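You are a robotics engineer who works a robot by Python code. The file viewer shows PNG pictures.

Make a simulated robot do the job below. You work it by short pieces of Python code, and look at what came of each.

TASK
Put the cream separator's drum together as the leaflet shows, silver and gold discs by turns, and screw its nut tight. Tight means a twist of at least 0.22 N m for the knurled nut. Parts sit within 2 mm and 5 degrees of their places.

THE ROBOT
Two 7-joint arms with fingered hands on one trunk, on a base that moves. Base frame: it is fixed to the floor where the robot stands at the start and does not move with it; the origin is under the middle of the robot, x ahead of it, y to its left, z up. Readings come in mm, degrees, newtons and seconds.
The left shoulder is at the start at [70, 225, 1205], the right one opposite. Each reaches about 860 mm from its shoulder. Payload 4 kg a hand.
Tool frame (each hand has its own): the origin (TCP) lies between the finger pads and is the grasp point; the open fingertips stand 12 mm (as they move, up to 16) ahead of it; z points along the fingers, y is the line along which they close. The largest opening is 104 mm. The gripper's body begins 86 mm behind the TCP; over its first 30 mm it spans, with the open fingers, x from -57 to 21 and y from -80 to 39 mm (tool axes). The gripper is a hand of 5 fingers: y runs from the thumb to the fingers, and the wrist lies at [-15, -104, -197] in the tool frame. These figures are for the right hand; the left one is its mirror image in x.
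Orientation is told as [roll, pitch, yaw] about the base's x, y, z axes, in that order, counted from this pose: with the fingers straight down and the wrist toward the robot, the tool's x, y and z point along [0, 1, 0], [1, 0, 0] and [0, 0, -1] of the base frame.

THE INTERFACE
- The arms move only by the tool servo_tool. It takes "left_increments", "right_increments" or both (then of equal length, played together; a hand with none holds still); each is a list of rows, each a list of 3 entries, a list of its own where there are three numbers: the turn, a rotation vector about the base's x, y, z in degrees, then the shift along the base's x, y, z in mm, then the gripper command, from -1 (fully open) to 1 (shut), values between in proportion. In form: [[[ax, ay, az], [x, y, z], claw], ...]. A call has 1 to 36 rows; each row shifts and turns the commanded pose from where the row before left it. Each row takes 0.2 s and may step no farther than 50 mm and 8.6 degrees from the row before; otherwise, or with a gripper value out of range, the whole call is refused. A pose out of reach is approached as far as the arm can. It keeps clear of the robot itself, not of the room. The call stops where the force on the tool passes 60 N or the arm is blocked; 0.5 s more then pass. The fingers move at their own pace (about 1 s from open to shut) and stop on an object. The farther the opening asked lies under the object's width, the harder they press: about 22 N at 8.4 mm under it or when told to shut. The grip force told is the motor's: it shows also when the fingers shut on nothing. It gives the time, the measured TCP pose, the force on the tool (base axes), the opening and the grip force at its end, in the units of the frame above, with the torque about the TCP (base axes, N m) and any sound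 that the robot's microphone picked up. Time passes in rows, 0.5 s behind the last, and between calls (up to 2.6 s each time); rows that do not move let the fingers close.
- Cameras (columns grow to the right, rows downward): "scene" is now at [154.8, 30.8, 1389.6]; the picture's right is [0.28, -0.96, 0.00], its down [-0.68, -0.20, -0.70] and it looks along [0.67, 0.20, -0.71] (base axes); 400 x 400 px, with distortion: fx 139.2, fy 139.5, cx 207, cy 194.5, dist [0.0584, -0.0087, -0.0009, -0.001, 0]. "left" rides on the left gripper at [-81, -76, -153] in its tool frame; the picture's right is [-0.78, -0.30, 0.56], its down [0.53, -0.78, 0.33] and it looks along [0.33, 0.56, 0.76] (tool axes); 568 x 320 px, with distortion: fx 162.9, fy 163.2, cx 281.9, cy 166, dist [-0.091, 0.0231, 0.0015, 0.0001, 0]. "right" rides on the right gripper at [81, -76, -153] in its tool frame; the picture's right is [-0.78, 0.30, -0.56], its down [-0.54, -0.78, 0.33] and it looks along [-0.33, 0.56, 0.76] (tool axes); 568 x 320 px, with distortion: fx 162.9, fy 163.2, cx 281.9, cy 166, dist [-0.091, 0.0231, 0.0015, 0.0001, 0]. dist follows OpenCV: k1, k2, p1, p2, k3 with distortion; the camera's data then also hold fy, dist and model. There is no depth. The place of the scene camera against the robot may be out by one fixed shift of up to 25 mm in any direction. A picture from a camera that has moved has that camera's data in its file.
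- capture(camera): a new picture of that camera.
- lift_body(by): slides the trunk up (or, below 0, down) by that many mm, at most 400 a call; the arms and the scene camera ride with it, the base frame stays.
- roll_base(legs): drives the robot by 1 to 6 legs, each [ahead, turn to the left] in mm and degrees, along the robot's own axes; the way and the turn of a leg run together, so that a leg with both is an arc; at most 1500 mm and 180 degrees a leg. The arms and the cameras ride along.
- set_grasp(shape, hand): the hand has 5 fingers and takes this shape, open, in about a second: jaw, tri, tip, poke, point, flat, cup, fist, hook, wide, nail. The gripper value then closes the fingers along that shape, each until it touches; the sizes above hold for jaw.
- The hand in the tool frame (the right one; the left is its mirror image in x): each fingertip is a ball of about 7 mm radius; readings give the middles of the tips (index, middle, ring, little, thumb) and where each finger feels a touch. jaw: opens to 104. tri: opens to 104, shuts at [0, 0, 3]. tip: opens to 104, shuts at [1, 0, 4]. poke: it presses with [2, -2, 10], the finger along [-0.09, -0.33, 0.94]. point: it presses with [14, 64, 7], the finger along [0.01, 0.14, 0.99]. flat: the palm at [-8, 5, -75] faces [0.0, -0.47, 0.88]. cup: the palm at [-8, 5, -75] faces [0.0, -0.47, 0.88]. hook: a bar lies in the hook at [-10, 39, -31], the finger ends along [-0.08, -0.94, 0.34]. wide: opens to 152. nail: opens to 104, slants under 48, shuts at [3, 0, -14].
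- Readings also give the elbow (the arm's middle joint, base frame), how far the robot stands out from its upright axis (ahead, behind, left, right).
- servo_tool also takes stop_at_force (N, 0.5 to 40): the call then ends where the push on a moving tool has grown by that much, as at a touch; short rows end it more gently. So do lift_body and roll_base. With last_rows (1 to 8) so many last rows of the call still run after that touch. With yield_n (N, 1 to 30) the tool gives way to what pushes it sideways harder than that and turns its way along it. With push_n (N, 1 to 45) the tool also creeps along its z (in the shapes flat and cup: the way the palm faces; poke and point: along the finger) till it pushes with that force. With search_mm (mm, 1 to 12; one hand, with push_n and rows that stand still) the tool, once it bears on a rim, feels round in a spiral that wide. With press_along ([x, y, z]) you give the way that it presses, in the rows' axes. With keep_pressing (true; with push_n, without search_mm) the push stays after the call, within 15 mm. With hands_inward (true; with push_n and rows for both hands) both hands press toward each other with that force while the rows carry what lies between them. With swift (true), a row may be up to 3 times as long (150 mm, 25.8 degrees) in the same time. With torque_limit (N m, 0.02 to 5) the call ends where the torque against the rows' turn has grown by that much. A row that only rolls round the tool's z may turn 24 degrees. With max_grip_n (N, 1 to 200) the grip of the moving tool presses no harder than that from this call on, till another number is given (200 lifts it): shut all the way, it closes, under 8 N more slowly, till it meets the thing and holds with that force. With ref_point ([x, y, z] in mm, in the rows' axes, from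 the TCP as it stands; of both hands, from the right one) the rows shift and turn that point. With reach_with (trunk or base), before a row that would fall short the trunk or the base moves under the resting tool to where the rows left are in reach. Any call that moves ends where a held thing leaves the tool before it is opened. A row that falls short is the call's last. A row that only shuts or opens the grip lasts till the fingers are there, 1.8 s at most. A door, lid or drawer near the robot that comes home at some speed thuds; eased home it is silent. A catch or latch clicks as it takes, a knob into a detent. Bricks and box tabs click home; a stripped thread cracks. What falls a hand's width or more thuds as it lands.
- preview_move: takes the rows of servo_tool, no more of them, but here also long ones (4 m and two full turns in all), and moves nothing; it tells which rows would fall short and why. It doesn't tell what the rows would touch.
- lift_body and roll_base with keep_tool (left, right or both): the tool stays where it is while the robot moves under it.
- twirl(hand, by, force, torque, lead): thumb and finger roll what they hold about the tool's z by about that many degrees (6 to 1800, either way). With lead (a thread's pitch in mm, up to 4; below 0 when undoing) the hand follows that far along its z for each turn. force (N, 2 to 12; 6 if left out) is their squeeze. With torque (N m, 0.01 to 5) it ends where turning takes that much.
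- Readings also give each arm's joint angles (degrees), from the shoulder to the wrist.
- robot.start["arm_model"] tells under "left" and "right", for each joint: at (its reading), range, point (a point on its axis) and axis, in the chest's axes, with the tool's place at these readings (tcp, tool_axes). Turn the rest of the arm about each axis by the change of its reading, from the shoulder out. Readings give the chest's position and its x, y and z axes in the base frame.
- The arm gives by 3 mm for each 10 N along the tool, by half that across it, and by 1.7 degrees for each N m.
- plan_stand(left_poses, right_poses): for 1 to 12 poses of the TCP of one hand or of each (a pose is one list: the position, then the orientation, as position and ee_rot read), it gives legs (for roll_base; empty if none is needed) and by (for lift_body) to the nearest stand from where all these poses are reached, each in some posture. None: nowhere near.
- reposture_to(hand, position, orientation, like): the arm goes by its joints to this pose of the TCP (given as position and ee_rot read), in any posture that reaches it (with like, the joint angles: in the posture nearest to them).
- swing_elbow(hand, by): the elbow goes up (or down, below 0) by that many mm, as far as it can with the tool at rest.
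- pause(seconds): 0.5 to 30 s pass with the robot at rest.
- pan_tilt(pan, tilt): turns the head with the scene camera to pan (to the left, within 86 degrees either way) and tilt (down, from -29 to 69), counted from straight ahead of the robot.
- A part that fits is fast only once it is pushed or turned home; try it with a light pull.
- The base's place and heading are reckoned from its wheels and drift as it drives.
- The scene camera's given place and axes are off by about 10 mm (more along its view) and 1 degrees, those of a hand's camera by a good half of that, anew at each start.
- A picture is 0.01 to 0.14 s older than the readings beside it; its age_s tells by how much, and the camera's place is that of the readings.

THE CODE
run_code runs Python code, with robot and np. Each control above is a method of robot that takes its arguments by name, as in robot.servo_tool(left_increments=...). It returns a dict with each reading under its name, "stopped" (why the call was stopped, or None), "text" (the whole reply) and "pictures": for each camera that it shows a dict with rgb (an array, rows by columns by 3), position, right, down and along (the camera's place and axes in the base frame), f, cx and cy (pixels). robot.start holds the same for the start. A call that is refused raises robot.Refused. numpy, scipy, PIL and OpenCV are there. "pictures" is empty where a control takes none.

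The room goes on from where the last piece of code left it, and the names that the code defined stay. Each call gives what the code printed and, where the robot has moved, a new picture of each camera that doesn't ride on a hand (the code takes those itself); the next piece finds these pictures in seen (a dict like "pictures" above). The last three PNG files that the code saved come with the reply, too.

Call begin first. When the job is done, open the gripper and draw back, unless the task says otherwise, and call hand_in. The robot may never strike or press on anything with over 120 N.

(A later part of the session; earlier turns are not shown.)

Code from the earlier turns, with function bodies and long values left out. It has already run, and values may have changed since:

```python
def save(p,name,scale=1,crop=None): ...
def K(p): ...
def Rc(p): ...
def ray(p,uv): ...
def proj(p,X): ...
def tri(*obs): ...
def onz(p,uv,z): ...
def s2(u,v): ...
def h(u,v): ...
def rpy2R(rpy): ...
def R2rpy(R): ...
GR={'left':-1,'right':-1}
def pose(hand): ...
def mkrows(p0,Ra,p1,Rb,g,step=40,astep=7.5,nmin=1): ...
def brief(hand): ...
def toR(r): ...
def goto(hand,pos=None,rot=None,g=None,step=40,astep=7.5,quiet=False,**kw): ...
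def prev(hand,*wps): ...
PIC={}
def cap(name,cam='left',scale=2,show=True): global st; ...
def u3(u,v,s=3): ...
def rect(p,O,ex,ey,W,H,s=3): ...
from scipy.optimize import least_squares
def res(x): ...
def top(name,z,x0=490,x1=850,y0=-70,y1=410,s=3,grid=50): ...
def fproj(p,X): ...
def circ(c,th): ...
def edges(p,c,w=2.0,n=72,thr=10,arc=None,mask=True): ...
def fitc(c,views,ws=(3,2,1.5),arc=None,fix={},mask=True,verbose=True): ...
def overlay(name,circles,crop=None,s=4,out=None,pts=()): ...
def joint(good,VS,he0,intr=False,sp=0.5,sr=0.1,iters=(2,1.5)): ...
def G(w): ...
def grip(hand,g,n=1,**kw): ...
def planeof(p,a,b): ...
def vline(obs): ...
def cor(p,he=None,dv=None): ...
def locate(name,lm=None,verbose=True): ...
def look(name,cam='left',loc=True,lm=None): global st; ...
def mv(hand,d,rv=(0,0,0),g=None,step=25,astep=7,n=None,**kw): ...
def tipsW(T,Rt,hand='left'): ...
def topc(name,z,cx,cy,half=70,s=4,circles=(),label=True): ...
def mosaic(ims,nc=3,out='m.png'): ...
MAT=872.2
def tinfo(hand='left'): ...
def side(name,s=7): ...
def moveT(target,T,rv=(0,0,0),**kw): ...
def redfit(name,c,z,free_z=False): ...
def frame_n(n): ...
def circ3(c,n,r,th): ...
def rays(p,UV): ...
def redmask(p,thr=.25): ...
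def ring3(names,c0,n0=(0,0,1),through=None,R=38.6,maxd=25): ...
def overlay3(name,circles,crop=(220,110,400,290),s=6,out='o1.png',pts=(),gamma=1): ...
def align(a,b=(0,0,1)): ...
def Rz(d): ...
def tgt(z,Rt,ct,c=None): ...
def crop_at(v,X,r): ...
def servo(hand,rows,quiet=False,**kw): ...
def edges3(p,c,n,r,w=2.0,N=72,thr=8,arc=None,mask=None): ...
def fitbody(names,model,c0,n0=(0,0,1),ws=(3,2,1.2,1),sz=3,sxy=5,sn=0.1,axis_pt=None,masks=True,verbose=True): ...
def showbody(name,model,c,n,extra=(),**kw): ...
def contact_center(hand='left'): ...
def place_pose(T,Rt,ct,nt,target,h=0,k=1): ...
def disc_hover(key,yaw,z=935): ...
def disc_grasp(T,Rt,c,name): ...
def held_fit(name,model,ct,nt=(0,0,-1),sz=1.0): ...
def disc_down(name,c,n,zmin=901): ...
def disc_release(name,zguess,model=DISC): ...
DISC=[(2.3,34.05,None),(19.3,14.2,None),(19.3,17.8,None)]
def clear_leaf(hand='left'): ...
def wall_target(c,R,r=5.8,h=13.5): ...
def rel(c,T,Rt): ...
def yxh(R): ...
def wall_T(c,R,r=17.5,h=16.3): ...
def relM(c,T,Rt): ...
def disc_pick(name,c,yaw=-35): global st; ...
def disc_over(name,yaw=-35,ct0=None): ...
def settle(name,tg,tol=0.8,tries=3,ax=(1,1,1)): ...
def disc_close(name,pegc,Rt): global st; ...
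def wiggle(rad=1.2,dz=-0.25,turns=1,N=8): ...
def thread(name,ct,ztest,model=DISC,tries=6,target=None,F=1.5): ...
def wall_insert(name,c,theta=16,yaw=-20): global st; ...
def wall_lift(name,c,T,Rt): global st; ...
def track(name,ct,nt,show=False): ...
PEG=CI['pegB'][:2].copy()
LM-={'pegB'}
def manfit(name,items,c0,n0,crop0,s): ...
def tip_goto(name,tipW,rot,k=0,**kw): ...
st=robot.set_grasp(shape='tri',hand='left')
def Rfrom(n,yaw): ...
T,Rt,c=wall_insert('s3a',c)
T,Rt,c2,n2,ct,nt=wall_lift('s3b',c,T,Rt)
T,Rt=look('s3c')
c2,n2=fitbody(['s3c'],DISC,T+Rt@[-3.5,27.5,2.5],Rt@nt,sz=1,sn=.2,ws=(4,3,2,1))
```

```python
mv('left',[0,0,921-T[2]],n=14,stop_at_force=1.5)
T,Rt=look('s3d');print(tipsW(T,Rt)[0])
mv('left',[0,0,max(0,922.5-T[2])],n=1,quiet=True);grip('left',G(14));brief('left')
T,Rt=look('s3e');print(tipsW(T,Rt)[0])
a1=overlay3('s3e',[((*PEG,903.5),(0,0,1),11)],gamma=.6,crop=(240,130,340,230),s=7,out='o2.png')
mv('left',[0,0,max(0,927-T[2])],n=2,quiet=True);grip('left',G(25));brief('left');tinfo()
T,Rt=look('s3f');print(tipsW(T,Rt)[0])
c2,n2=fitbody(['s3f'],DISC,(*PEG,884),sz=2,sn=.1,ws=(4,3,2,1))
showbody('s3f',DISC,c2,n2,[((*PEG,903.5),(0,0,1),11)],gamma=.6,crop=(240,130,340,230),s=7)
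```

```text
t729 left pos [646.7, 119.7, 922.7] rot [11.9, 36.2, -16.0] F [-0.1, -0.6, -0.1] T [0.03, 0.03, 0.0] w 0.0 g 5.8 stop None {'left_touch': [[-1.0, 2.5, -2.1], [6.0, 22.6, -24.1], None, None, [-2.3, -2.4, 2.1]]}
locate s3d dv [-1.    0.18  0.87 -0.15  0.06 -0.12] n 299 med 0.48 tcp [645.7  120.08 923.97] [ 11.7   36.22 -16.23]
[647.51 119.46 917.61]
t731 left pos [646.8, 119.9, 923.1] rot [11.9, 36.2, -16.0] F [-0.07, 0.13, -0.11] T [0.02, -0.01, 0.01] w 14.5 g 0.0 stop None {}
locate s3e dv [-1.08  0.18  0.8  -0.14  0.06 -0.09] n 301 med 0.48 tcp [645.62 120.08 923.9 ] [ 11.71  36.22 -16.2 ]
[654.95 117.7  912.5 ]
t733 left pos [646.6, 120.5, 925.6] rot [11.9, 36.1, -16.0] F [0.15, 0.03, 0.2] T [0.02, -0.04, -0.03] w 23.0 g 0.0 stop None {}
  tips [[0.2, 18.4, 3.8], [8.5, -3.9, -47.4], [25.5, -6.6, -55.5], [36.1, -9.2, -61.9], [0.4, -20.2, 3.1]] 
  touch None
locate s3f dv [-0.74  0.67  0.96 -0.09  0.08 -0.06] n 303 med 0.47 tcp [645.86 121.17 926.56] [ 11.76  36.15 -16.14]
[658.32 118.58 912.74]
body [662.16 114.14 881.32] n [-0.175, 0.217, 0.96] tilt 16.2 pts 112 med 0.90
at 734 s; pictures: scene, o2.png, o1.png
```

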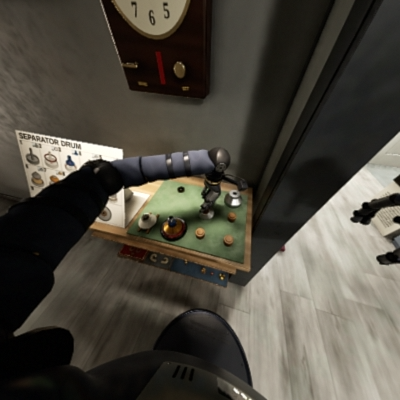

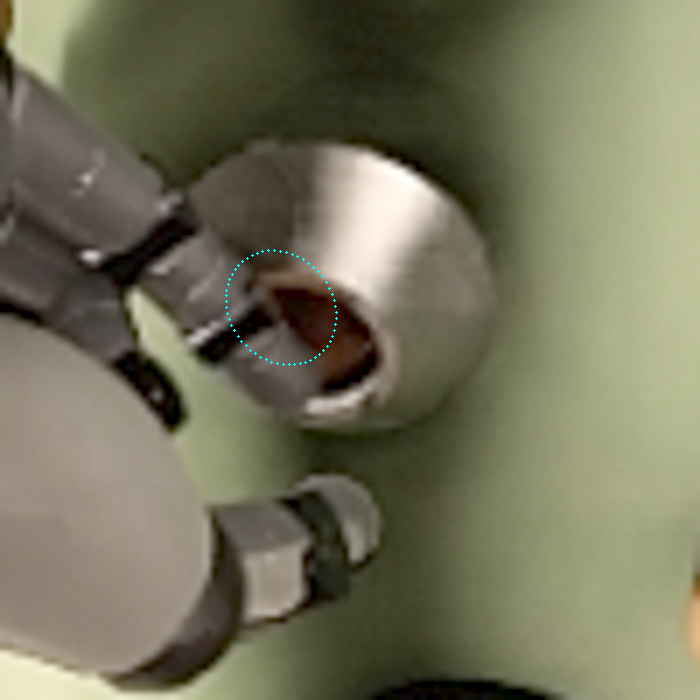

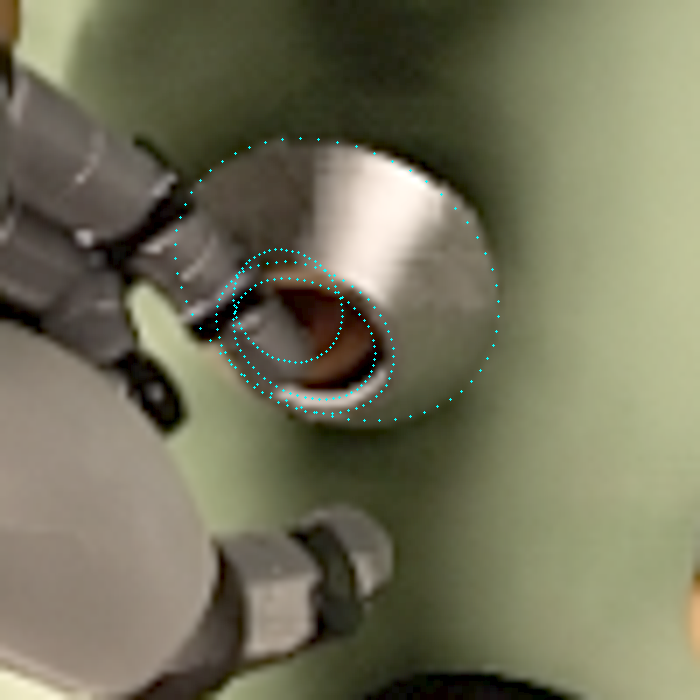

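```python
mv('left',[0,0,40],step=5,quiet=True);brief('left')
T,Rt=look('s3g')
goto('left',[660,130,975],[0,0,-35],quiet=True,step=15,astep=5);T,Rt=look('s3h')
for n0 in [n2,(-.3,.1,1)]:
    c2,n2=fitbody(['s3g','s3h'],DISC,(661,114,884),n0,sz=4,sn=.3,ws=(7,6,5,4,3,2,1));print('hole',c2+19*n2)
mosaic([showbody(v,DISC,c2,n2,crop=crop_at(v,(*PEG,895),45),s=7,out=None,gamma=.7) for v in ['s3g','s3h']],2)
```

```text
t736 left pos [646.3, 120.1, 966.0] rot [11.9, 36.0, -16.1] F [0.0, -0.8, 0.0] T [0.01, 0.0, 0.02] w 23.0 g 0.1 stop None {}
locate s3g dv [-0.16  0.35  0.4  -0.07 -0.01 -0.06] n 304 med 0.46 tcp [646.04 120.35 966.5 ] [ 11.82  36.17 -16.01]
locate s3h dv [ 0.63  0.81 -0.87  0.03  0.05  0.04] n 244 med 0.39 tcp [660.43 130.11 973.93] [  0.4   -0.04 -34.86]
body [661.58 113.79 884.16] n [-0.255, 0.162, 0.953] tilt 17.6 pts 269 med 0.46
hole [656.74 116.87 902.27]
body [661.59 113.8  884.13] n [-0.255, 0.162, 0.953] tilt 17.6 pts 269 med 0.46
hole [656.75 116.88 902.25]
at 739 s; pictures: scene, m.png
```

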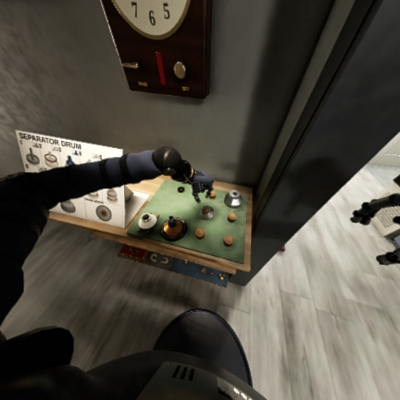

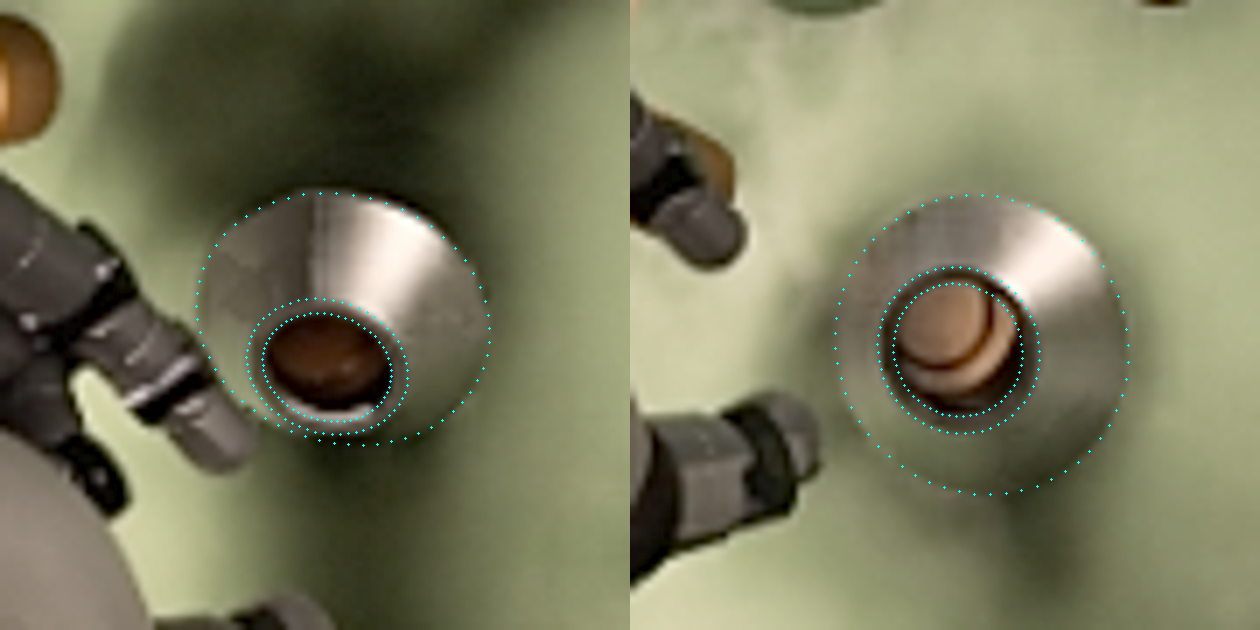

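```python
GC,GN=c2.copy(),n2.copy()
st=robot.set_grasp(shape='tri',hand='left');GR['left']=-1
grip('left',G(82))
for yw in (-15,5,25,45):
    goto('left',GC+GN*75,Rfrom(GN,yw),step=15,astep=6,quiet=True);print(yw,clear_leaf(),st['left_elbow'],st['left_joint angles'])
    if clear_leaf()<85: break
T,Rt=look('s3i');overlay3('s3i',[],gamma=.7,crop=(100,20,460,320),s=3)
```

```text
-15 190 [381.7, 482.4, 1079.4] [50.0, 54.6, -65.7, 132.2, 22.6, -65.1, 66.0]
5 178 [406.0, 452.6, 1052.4] [49.0, 46.5, -64.6, 133.4, 16.7, -86.1, 83.6]
25 152 [430.6, 408.0, 1028.9] [48.7, 37.2, -63.1, 130.5, 14.1, -104.4, 97.1]
45 141 [465.2, 393.3, 1064.1] [59.6, 33.9, -72.4, 126.3, 23.9, -115.2, 121.3]
locate s3i dv [0.45 0.06 0.25 0.01 0.02 0.02] n 213 med 0.48 tcp [643.45 127.86 955.55] [-17.18  -3.8   46.12]
at 747 s; pictures: scene, o1.png
```

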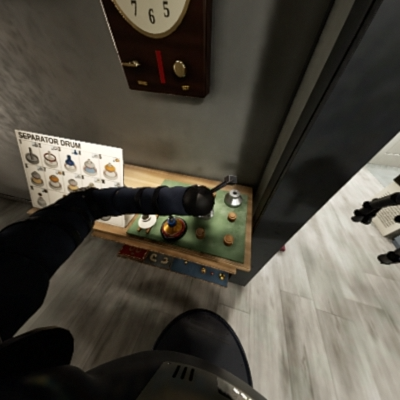

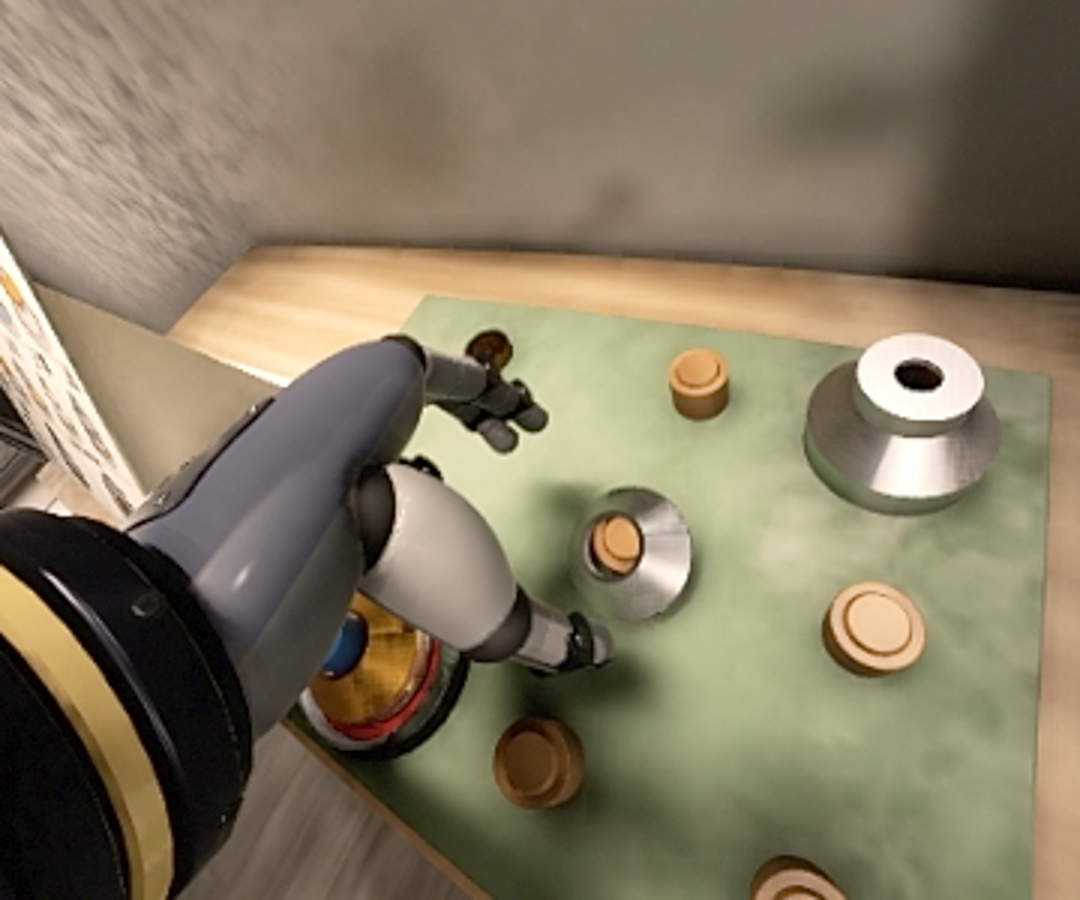

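```python
GC,GN=fitbody(['s3g','s3h','s3i'],DISC,GC,GN,sz=4,sn=.3,ws=(2,1))
Rw=Rfrom(GN,45)
goto('left',GC+GN*30,Rw,step=8,quiet=True,stop_at_force=2);print(clear_leaf(),st['left_elbow'],st['left_joint angles'])
T,Rt=look('s3j')
GC,GN=fitbody(['s3g','s3h','s3i','s3j'],DISC,GC,GN,sz=4,sn=.3,ws=(2,1))
tg=GC+GN*1.6-Rt@[0,-0.3,3.5];print(tg)
moveT(tg+GN*1,T,n=12,stop_at_force=1.5)
T,Rt=settle('s3k',tg,tol=1.0);brief('left');tinfo();print(tipsW(T,Rt));print(clear_leaf(),st['left_elbow'],st['left_joint angles'])
c2,n2=fitbody(['s3k'],DISC,GC,GN,sz=1,sn=.1,ws=(3,2,1));print(Rt.T@(c2-T),Rt.T@n2)
showbody('s3k',DISC,c2,n2,gamma=.7,s=5,crop=(200,110,380,290),pts=tipsW(T,Rt))
```

```text
body [661.65 113.9  883.92] n [-0.252, 0.162, 0.954] tilt 17.4 pts 393 med 0.54
136 [461.3, 385.7, 1044.9] [56.0, 32.5, -75.4, 121.2, 18.7, -110.1, 121.7]
locate s3j dv [ 0.37 -0.01  0.76  0.03  0.1   0.11] n 206 med 0.5 tcp [653.07 118.29 913.66] [-17.11  -3.75  46.2 ]
body [661.68 113.95 883.72] n [-0.253, 0.159, 0.954] tilt 17.4 pts 531 med 0.56
[660.59 114.97 888.61]
t752 left pos [659.2, 114.2, 889.2] rot [-17.2, -3.8, 46.1] F [0.6, 0.7, 0.1] T [0.03, 0.02, -0.01] w 82.9 g 0.1 stop None {}
locate s3k dv [ 0.01  0.86 -0.19  0.06  0.15  0.11] n 187 med 0.62 tcp [659.11 114.86 889.01] [-17.05  -3.74  46.2 ]
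locate s3k dv [ 0.59 -0.7   0.52  0.05  0.11  0.09] n 183 med 0.48 tcp [661.49 113.8  889.22] [-17.08  -3.76  46.18]
locate s3k dv [ 1.22 -0.77 -0.83  0.06  0.09  0.11] n 188 med 0.52 tcp [660.32 114.73 887.37] [-17.09  -3.78  46.2 ]
locate s3k dv [ 1.23 -0.7  -0.79  0.06  0.1   0.1 ] n 187 med 0.63 tcp [660.33 114.8  887.41] [-17.08  -3.78  46.19]
t759 left pos [659.1, 115.5, 888.2] rot [-17.2, -3.8, 46.1] F [0.1, 0.25, 0.21] T [0.01, -0.02, -0.01] w 82.9 g 0.0 stop None {}
  tips [[-8.5, 47.7, 3.8], [9.4, 48.0, 4.7], [25.3, -7.4, -54.5], [35.6, -8.8, -62.2], [0.4, -48.8, 3.5]] 
  touch None
[[700.   142.8  889.42]
 [688.33 154.97 883.34]
 [624.17 135.17 931.49]
 [614.27 142.34 935.72]
 [627.24  79.38 880.74]]
136 [460.0, 383.6, 1041.5] [54.7, 32.1, -77.6, 117.6, 16.5, -106.2, 122.5]
body [662.22 112.25 881.56] n [-0.256, 0.28, 0.925] tilt 22.3 pts 118 med 0.63
[-1.29 -0.92  6.47] [ 0.09  0.09 -0.99]
at 759 s; pictures: scene, o1.png
```

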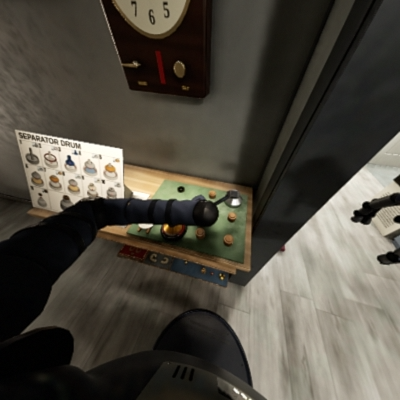

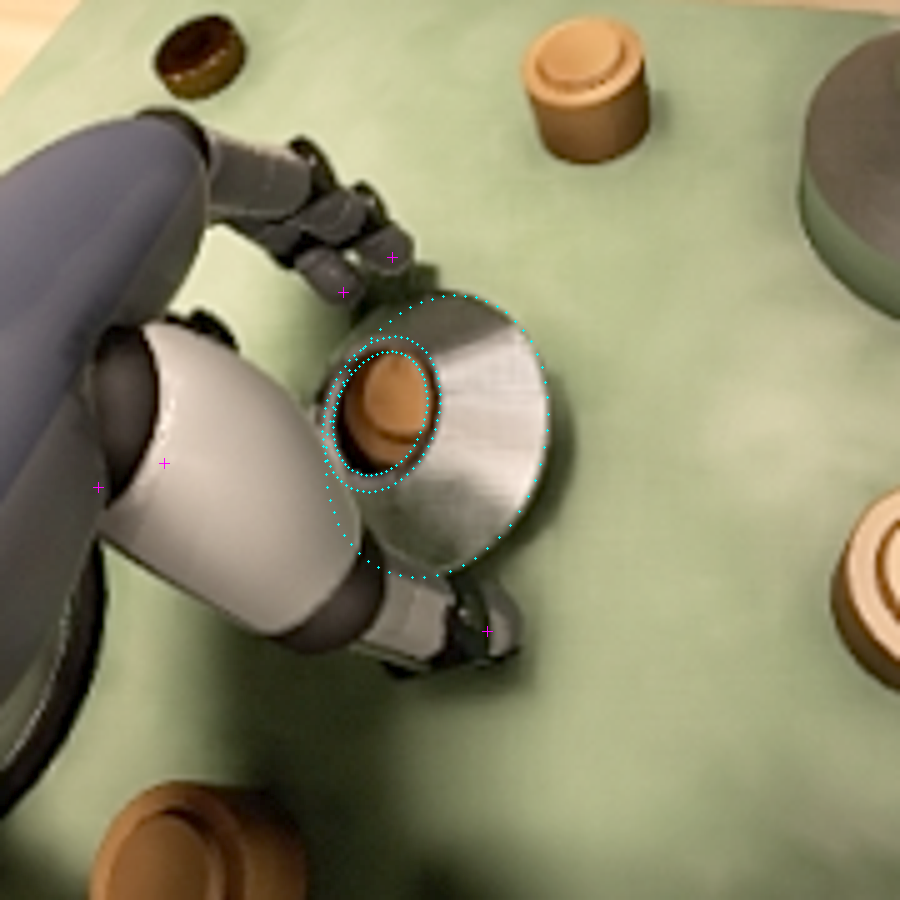

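```python
mv('left',[0,0,1.0],n=1,quiet=True)
T,Rt=look('s3l');print(Rt.T@(GC-T))
h_=(Rt.T@(GC-T))[2]
if 4.0<h_<6.4:
    grip('left',G(74),max_grip_n=6);brief('left');grip('left',G(56),max_grip_n=6)
    T,Rt=look('s3m');brief('left');tinfo()
    t=st.get('left_touch')
    if t is None or any(t[k] is None for k in (0,1,4)) : raise RuntimeError('not three contacts')
    mv('left',[0,0,12],n=6);tinfo()
    T,Rt=look('s3n');cc,_=contact_center();c,n=held_fit('s3n',DISC,np.array([cc[0]/2,cc[1],4.3]))
    showbody('s3n',DISC,c,n,gamma=.7,s=5,crop=(200,110,380,290))
```

```text
locate s3l dv [ 0.45 -1.28 -0.16  0.08  0.14  0.09] n 188 med 0.64 tcp [659.55 115.32 889.94] [-17.05  -3.76  46.18]
[-0.55  0.07  6.68]
at 760 s; pictures: scene
```

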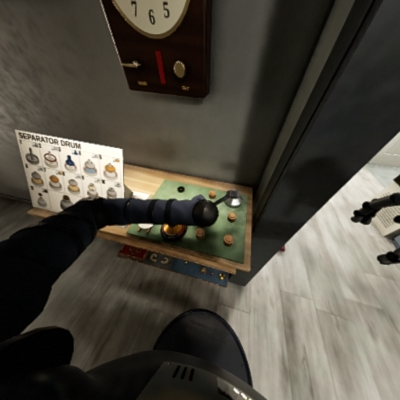

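```python
for k in range(4):
    mv('left',GN*(5.1-h_)*0.8,n=1,quiet=True)
    T,Rt=look('s3l');print(Rt.T@(GC-T));h_=(Rt.T@(GC-T))[2]
    if 4.2<h_<6.0: break
if 4.0<h_<6.2:
    grip('left',G(74),max_grip_n=6);brief('left');grip('left',G(56),max_grip_n=6)
    T,Rt=look('s3m');brief('left');tinfo()
    t=st.get('left_touch')
    if t is None or any(t[k] is None for k in (0,1,4)) : raise RuntimeError('not three contacts')
    mv('left',[0,0,12],n=6);tinfo()
    T,Rt=look('s3n');cc,_=contact_center();c,n=held_fit('s3n',DISC,np.array([cc[0]/2,cc[1],4.3]))
    showbody('s3n',DISC,c,n,gamma=.7,s=5,crop=(200,110,380,290))
```

```text
locate s3l dv [0.11 0.28 0.55 0.05 0.16 0.14] n 187 med 0.52 tcp [661.41 115.98 889.75] [-17.05  -3.73  46.23]
[ 0.21 -1.67  6.14]
locate s3l dv [ 0.79 -0.52 -0.03  0.05  0.17  0.14] n 185 med 0.66 tcp [661.99 114.78 888.27] [-17.04  -3.72  46.23]
[ 0.98 -1.11  4.39]
t763 left pos [661.2, 115.2, 888.4] rot [-17.2, -3.8, 46.1] F [0.03, -0.14, -0.05] T [0.01, 0.0, 0.01] w 75.7 g 0.1 stop None {}
locate s3m dv [ 0.73 -0.58 -0.16  0.07  0.15  0.15] n 184 med 0.61 tcp [662.03 114.72 888.34] [-17.04  -3.75  46.24]
t764 left pos [661.3, 115.3, 888.5] rot [-17.2, -3.8, 46.1] F [-0.09, 0.34, 0.15] T [-0.01, -0.01, -0.04] w 50.4 g 3.0 stop None {'left_touch': [[-7.9, 26.3, 5.9], [7.0, 25.9, 4.5], None, None, [-0.7, -32.2, -16.2]]}
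  tips [[-8.8, 31.7, 3.9], [9.0, 30.8, 3.1], [25.1, -7.6, -61.3], [35.6, -7.9, -66.9], [0.7, -32.2, 2.6]] 
  touch [[-7.9, 26.3, 5.9], [7.0, 25.9, 4.5], None, None, [-0.7, -32.2, -16.2]]
t766 left pos [660.6, 114.3, 896.6] rot [-17.2, -3.8, 46.1] F [1.5, -1.2, 0.2] T [-0.02, -0.01, 0.0] w 54.7 g 0.1 stop stopped in row 6 (left hand): the held thing left the tool; the commanded pose is now the measured one {}
  tips [[-8.4, 35.1, 4.1], [9.0, 35.2, 4.4], [25.0, -6.5, -54.6], [36.7, -8.4, -61.7], [-0.1, -35.8, 2.9]] 
  touch None
locate s3n dv [ 0.19 -1.25  0.63  0.03  0.13  0.15] n 188 med 0.49 tcp [660.79 113.15 897.13] [-17.09  -3.73  46.24]
Traceback (most recent call last):
  File "code137", line 11, in <module>
    T,Rt=look('s3n');cc,_=contact_center();c,n=held_fit('s3n',DISC,np.array([cc[0]/2,cc[1],4.3]))
                          ~~~~~~~~~~~~~~^^
  File "code62", line 31, in contact_center
    t=st[hand+'_touch'];P=np.array([t[0],t[1],t[4]],float)
      ~~^^^^^^^^^^^^^^^
KeyError: 'left_touch'
at 766 s; pictures: scene
```

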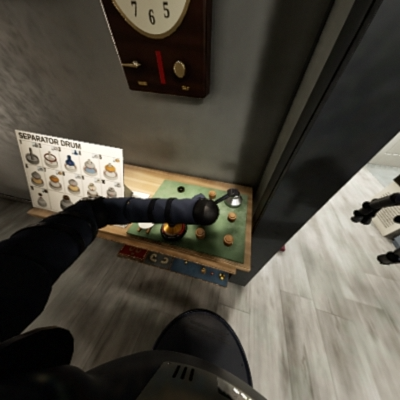

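```python
a=overlay3('s3m',[],gamma=.7,s=4,crop=(200,110,380,290),out=None);b=overlay3('s3n',[],gamma=.7,s=4,crop=(200,110,380,290),out=None);mosaic([a,b],2);print(GR)
```

```text
{'left': -0.07692307692307687, 'right': -0.3076923076923077}
at 766 s; pictures: m.png
```

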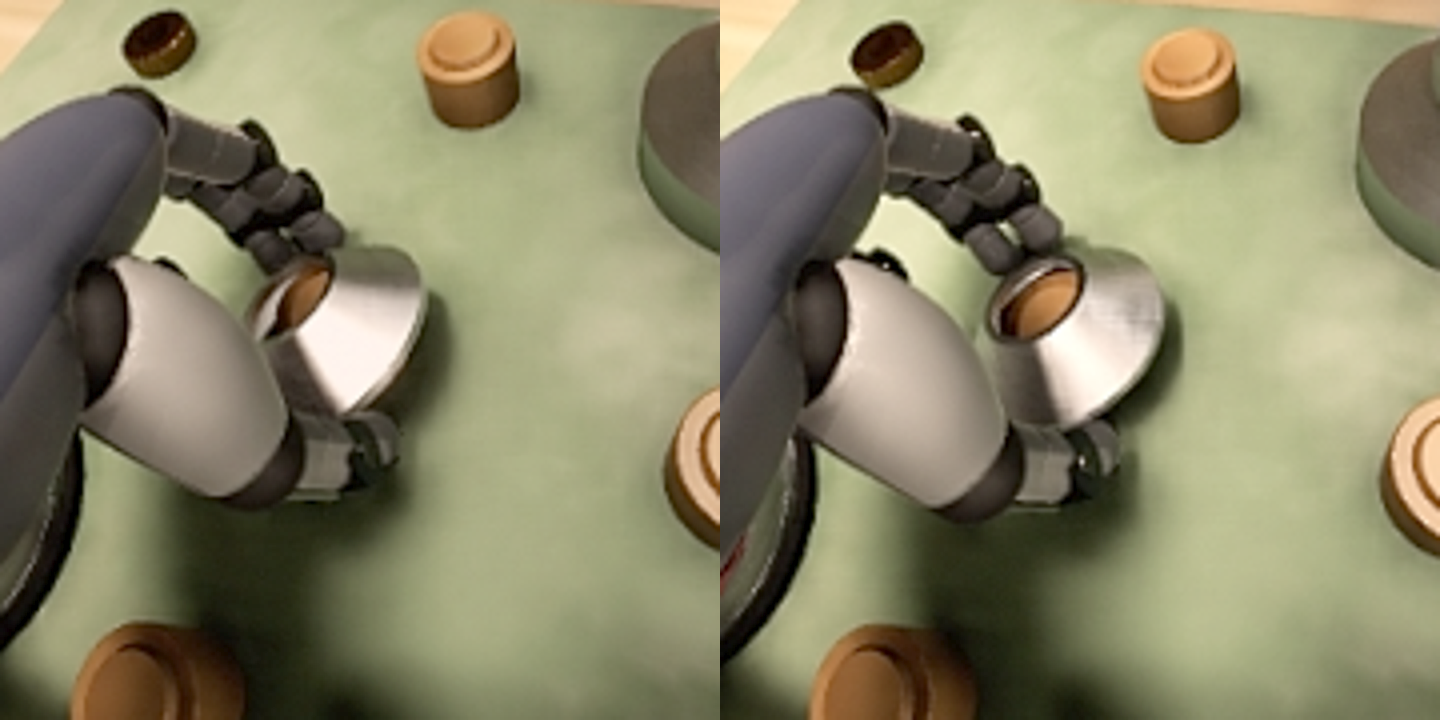

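```python
grip('left',G(84))
mv('left',GN*55,step=8,quiet=True);brief('left')
T,Rt=look('s3o')
goto('left',[660,125,965],[0,0,10],quiet=True,step=15,astep=5);T,Rt=look('s3p')
for n0 in [(-.1,.25,1),(0,0,1)]:
    c2,n2=fitbody(['s3o','s3p'],DISC,(663,114,884),n0,sz=4,sn=.3,ws=(7,6,5,4,3,2,1));print('hole',c2+19*n2)
mosaic([showbody(v,DISC,c2,n2,crop=crop_at(v,(*PEG,895),45),s=7,out=None,gamma=.7) for v in ['s3o','s3p']],2)
```

```text
t769 left pos [647.5, 124.7, 948.5] rot [-17.2, -3.8, 46.1] F [-0.4, 0.1, 0.3] T [0.0, -0.02, 0.05] w 82.6 g 0.1 stop None {}
locate s3o dv [ 1.42 -0.7  -1.11  0.    0.02  0.14] n 212 med 0.46 tcp [648.92 124.   947.39] [-17.18  -3.79  46.24]
locate s3p dv [-0.65  0.14  0.15  0.06  0.06  0.1 ] n 330 med 0.45 tcp [659.05 123.84 964.45] [-0.03  0.05 10.  ]
body [665.55 114.88 881.14] n [0.178, 0.367, 0.913] tilt 24.1 pts 236 med 0.55
hole [668.94 121.85 898.49]
body [664.7  113.69 879.78] n [0.223, 0.422, 0.879] tilt 28.5 pts 253 med 0.74
hole [668.94 121.71 896.48]
at 772 s; pictures: scene, m.png
```

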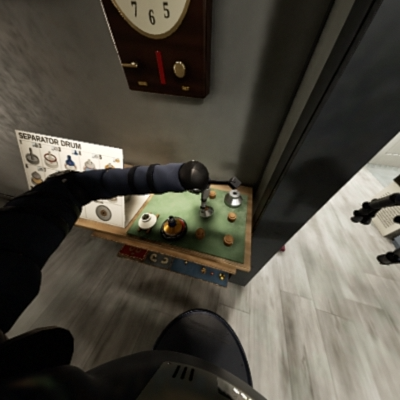

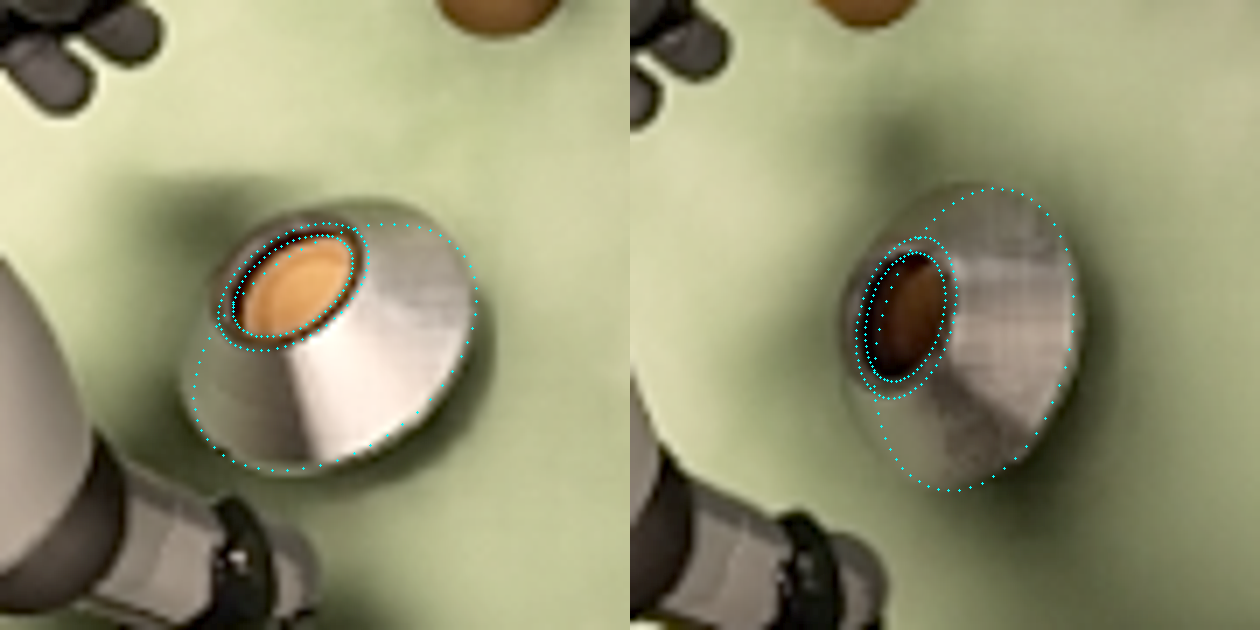

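```python
def manfit2(views,c0,n0):
    th=np.linspace(0,2*np.pi,720,endpoint=False)
    def un(x): n=np.array([x[3],x[4],1]);return x[:3],n/np.linalg.norm(n)
    def rs(x):
        c,n=un(x);o=[]
        for name,items,crop0,s in views:
            p=cor(PIC[name])
            for h_,r,P in items:
                U=fproj(p,circ3(c+h_*n,n,r,th));P=np.array(P)/s+np.array(crop0[:2])-0.5+0.5/s
                o+=list(np.min(np.linalg.norm(U[None]-P[:,None],axis=2),axis=1))
        return np.array(o)
    sl=least_squares(rs,np.r_[c0,n0[0]/n0[2],n0[1]/n0[2]],x_scale=[1,1,1,.03,.03]);c,n=un(sl.x)
    print('man',c,n,'tilt',np.degrees(np.arccos(n[2])),'rms',np.sqrt(np.mean(sl.fun**2)));return c,n
cA=crop_at('s3o',(*PEG,895),45);cB=crop_at('s3p',(*PEG,895),45)
sh=lambda P:[(x-630,y) for x,y in P]
views=[('s3o',[(2.3,34.05,[(360,198),(440,215),(478,300),(440,395),(370,455),(290,477),(215,452),(181,385)]),(19.3,17.8,[(368,265),(275,349),(221,310),(320,222),(340,315)])],cA,7),
('s3p',[(2.3,34.05,sh([(985,182),(1050,208),(1082,310),(1050,430),(950,493),(875,450)])),(19.3,17.8,sh([(958,300),(890,398),(855,330),(925,236)]))],cB,7)]
c2,n2=manfit2(views,(665,115,884),(.1,.3,.95))
goto('left',[690,185,965],[0,0,-15],quiet=True,step=15,astep=5);T,Rt=look('s3q')
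V=['s3o','s3p','s3q']
c2,n2=fitbody(V,DISC,c2,n2,sz=1,sn=.05,ws=(1.5,1.2,1));print('hole',c2+19*n2,'low rim z',c2[2]-34*np.hypot(n2[0],n2[1]),'az',np.degrees(np.arctan2(n2[1],n2[0])))
mosaic([showbody(v,DISC,c2,n2,crop=crop_at(v,(*PEG,895),45),s=5,out=None,gamma=.7) for v in V],3)
```

```text
man [664.42 112.89 886.29] [0.14 0.35 0.93] tilt 22.26978871300308 rms 0.6696092435788598
locate s3q dv [-0.92 -1.22  0.16 -0.04  0.04 -0.05] n 265 med 0.45 tcp [689.38 183.58 965.16] [ -0.05   0.13 -15.15]
body [665.44 114.72 882.21] n [0.179, 0.355, 0.918] tilt 23.4 pts 376 med 0.74
hole [668.84 121.47 899.64] low rim z 868.6838277044346 az 63.291093228483064
at 774 s; pictures: scene, m.png
```

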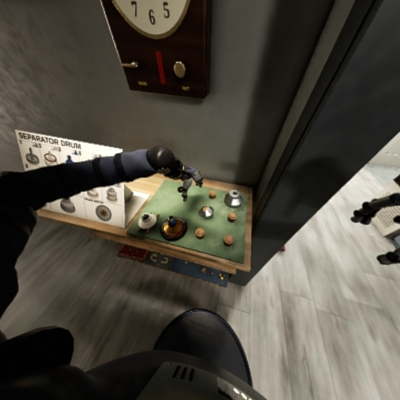

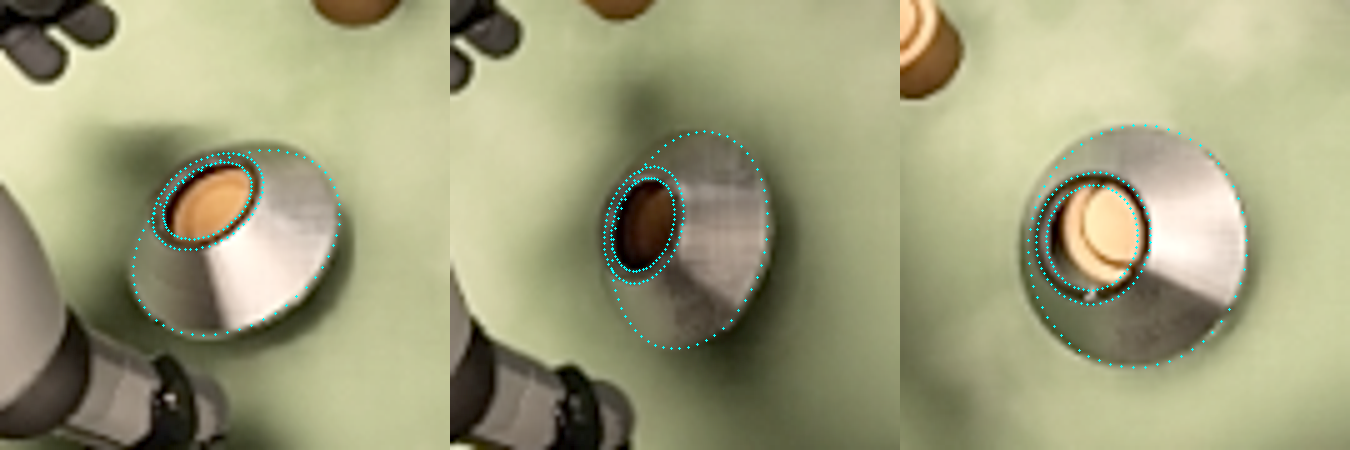

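```python
import cv2
from PIL import Image
ims=[]
for v in V:
    cr=crop_at(v,(*PEG,895),45);im=PIC[v]['rgb'][cr[1]:cr[3],cr[0]:cr[2]].astype(float)
    g=(im[...,1]-im[...,2])/(im.sum(-1)+20);g=np.clip((g-g.min())/(g.max()-g.min()),0,1)*255
    a=cv2.resize(g.astype(np.uint8),None,fx=6,fy=6,interpolation=cv2.INTER_CUBIC)
    b=cv2.resize((255*(im/255)**.8).astype(np.uint8),None,fx=6,fy=6,interpolation=cv2.INTER_CUBIC)
    ims.append(np.concatenate([b,np.dstack([a]*3)],0))
Image.fromarray(np.concatenate(ims,1)).save('o3.png')
```

```text
at 774 s; pictures: o3.png
```

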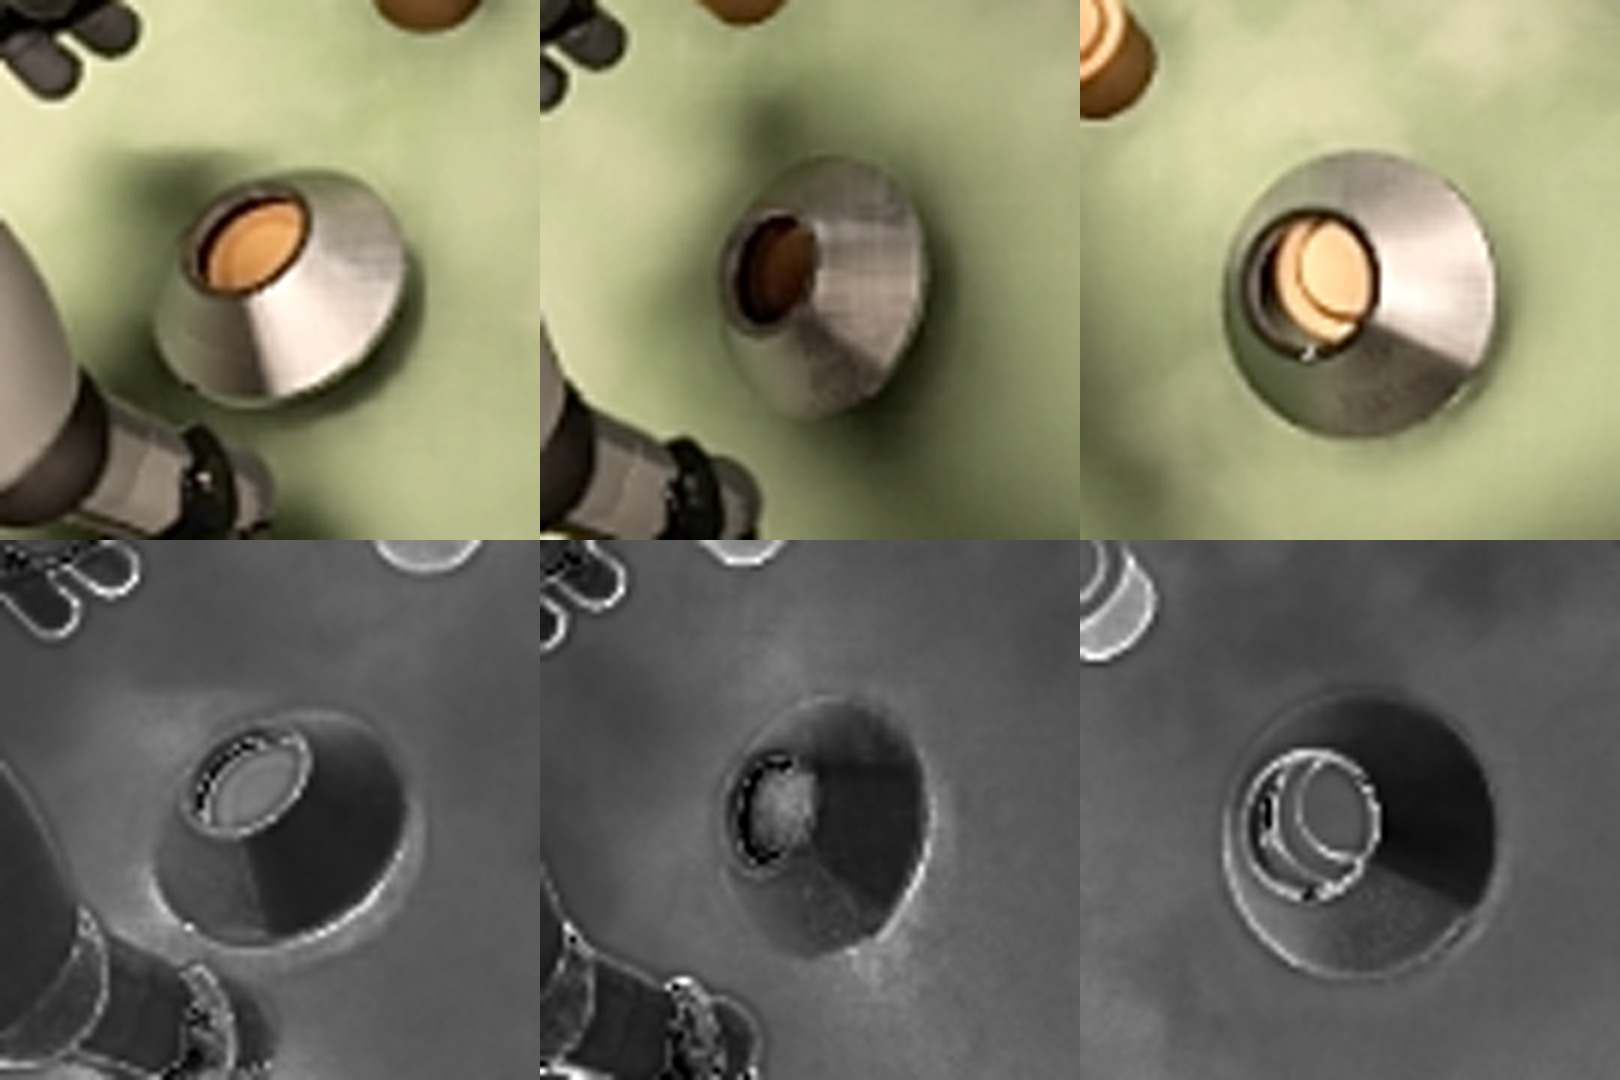

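```python
cC=crop_at('s3q',(*PEG,895),45)
sh=lambda P,o:[(x-o,y) for x,y in P]
views=[('s3o',[(1.15,34.3,[(330,170),(380,190),(408,260),(385,325),(340,375),(255,408),(190,390),(153,325)]),(19.3,17.8,[(313,225),(235,299),(183,265),(265,183),(290,275)])],cA,6),
('s3p',[(1.15,34.3,sh([(835,156),(895,175),(927,265),(910,340),(865,400),(810,420),(760,395)],540)),(19.3,17.8,sh([(820,260),(760,338),(726,290),(790,205)],540))],cB,6),
('s3q',[(1.15,34.3,sh([(1360,150),(1450,185),(1497,285),(1465,385),(1355,438),(1265,400),(1224,300),(1265,190)],1080)),(19.3,17.8,sh([(1315,207),(1381,280),(1305,362),(1243,290)],1080))],cC,6)]
c2,n2=manfit2(views,(665,115,884),(.15,.33,.95))
print('hole',c2+19*n2,'low rim z',c2[2]-34*np.hypot(n2[0],n2[1]),'az',np.degrees(np.arctan2(n2[1],n2[0])))
GC,GN=c2.copy(),n2.copy()
yw=np.degrees(np.arctan2(n2[1],n2[0]))-90
goto('left',GC+GN*60,Rfrom(GN,yw),step=12,astep=5,quiet=True);print(yw,clear_leaf(),st['left_elbow'],st['left_joint angles'])
T,Rt=look('s3r');showbody('s3r',DISC,GC,GN,gamma=.8,s=8,crop=crop_at('s3r',GC,60))
```

```text
man [666.41 115.61 882.67] [0.12 0.31 0.94] tilt 19.685240395475567 rms 0.4165512832171696
hole [668.72 121.57 900.55] low rim z 871.212292703536 az 68.79781470081342
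-21.20218529918658 134 [403.6, 482.1, 1106.3] [59.9, 54.3, -67.2, 111.1, 67.0, -53.2, 40.0]
locate s3r dv [-0.88 -0.96 -0.12 -0.05  0.09  0.01] n 223 med 0.41 tcp [672.52 134.34 939.68] [-19.48   0.17 -21.19]
at 776 s; pictures: scene, o1.png
```

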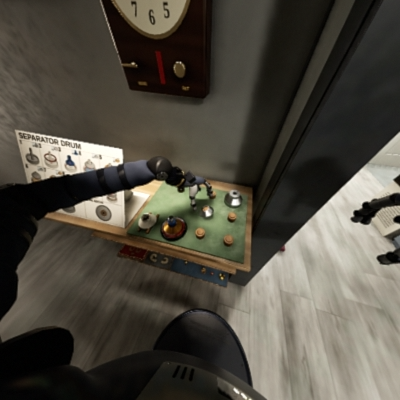

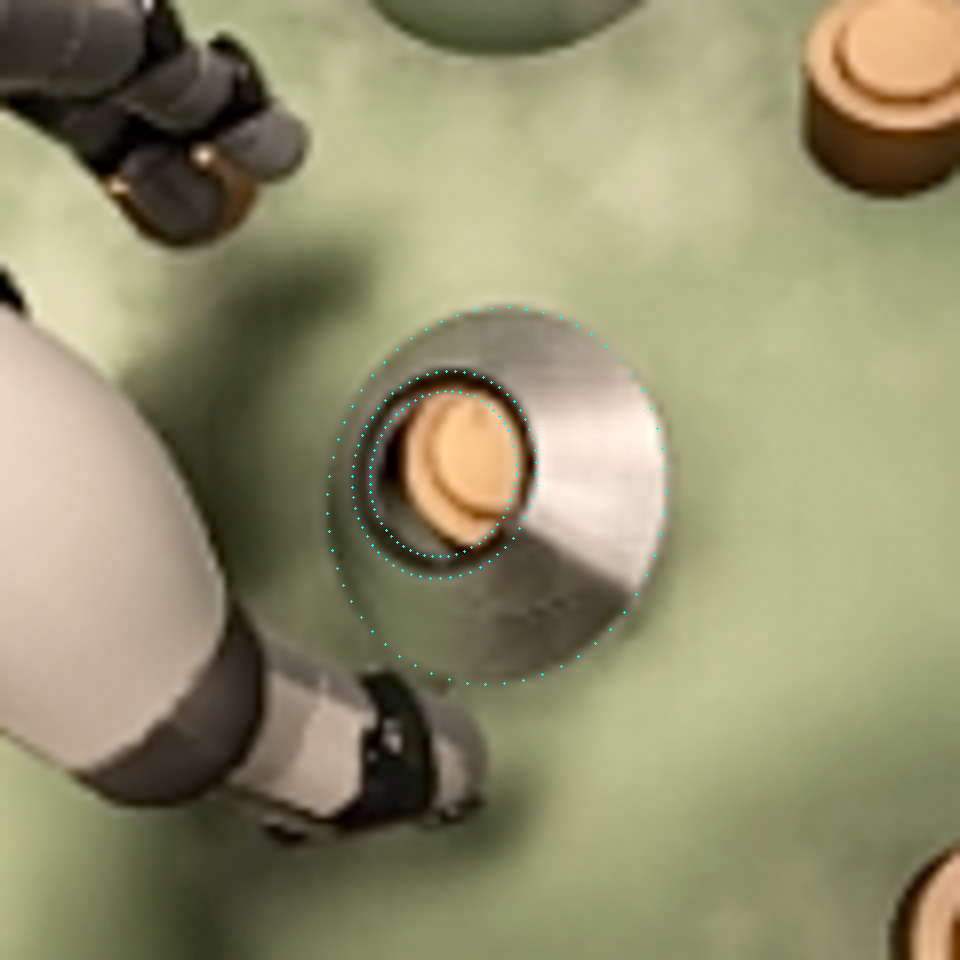

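```python
GC=GC+[0,0,.5]
az=np.radians(68);tl=np.radians(14);HN=np.array([np.sin(tl)*np.cos(az),np.sin(tl)*np.sin(az),np.cos(tl)]);Rw=Rfrom(HN,-22)
grip('left',G(81))
goto('left',GC+HN*22,Rw,step=8,astep=4,quiet=True,stop_at_force=2)
T,Rt=look('s3s')
tg=GC+[0,0,-1.0]-Rt@[0,-0.3,3.6];print(tg)
moveT(tg+[0,0,2],T,n=10,stop_at_force=1.5)
T,Rt=settle('s3t',tg,tol=0.9);brief('left');tinfo();print(tipsW(T,Rt));print(Rt.T@(GC-T))
showbody('s3t',DISC,GC,GN,gamma=.8,s=7,crop=(225,130,355,270),pts=tipsW(T,Rt))
```

```text
locate s3s dv [-0.75 -0.29 -0.28  0.05  0.1   0.01] n 207 med 0.4 tcp [666.85 120.01 904.92] [-14.39   0.01 -21.49]
[667.01 116.33 885.65]
t781 left pos [667.2, 116.1, 886.9] rot [-14.4, -0.1, -21.5] F [1.4, 0.7, 0.6] T [0.04, 0.01, -0.02] w 80.0 g 0.1 stop None {}
locate s3t dv [-0.8  -0.63  0.04  0.07  0.06  0.11] n 201 med 0.44 tcp [666.4  115.37 887.04] [-14.35  -0.02 -21.39]
locate s3t dv [-0.7  -0.65  1.    0.06  0.05 -0.04] n 198 med 0.43 tcp [667.8  116.45 886.6 ] [-14.26  -0.13 -21.54]
locate s3t dv [-1.26  0.51  0.4   0.02  0.12  0.01] n 200 med 0.46 tcp [666.74 117.31 886.3 ] [-14.33  -0.18 -21.49]
locate s3t dv [-1.29  0.51  0.44  0.04  0.13  0.01] n 200 med 0.47 tcp [666.91 117.01 886.54] [-14.31  -0.27 -21.59]
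t788 left pos [668.2, 116.5, 886.1] rot [-14.3, -0.4, -21.6] F [1.15, 0.28, 2.63] T [-0.05, -0.14, 0.0] w 79.7 g 0.2 stop None {'left_touch': [None, [13.3, 49.6, 12.2], None, None, None]}
  tips [[-8.7, 48.2, 3.9], [8.7, 48.6, 3.7], [25.0, -6.5, -54.6], [36.7, -8.4, -61.7], [-0.3, -48.3, 2.9]] 
  touch [None, [13.3, 49.6, 12.2], None, None, None]
[[708.28  90.54 885.14]
 [714.89 106.1  881.03]
 [674.55 154.56 933.24]
 [677.58 167.44 937.21]
 [621.64 133.84 883.58]]
[-0.61  0.03  3.64]
at 788 s; pictures: scene, o1.png
```

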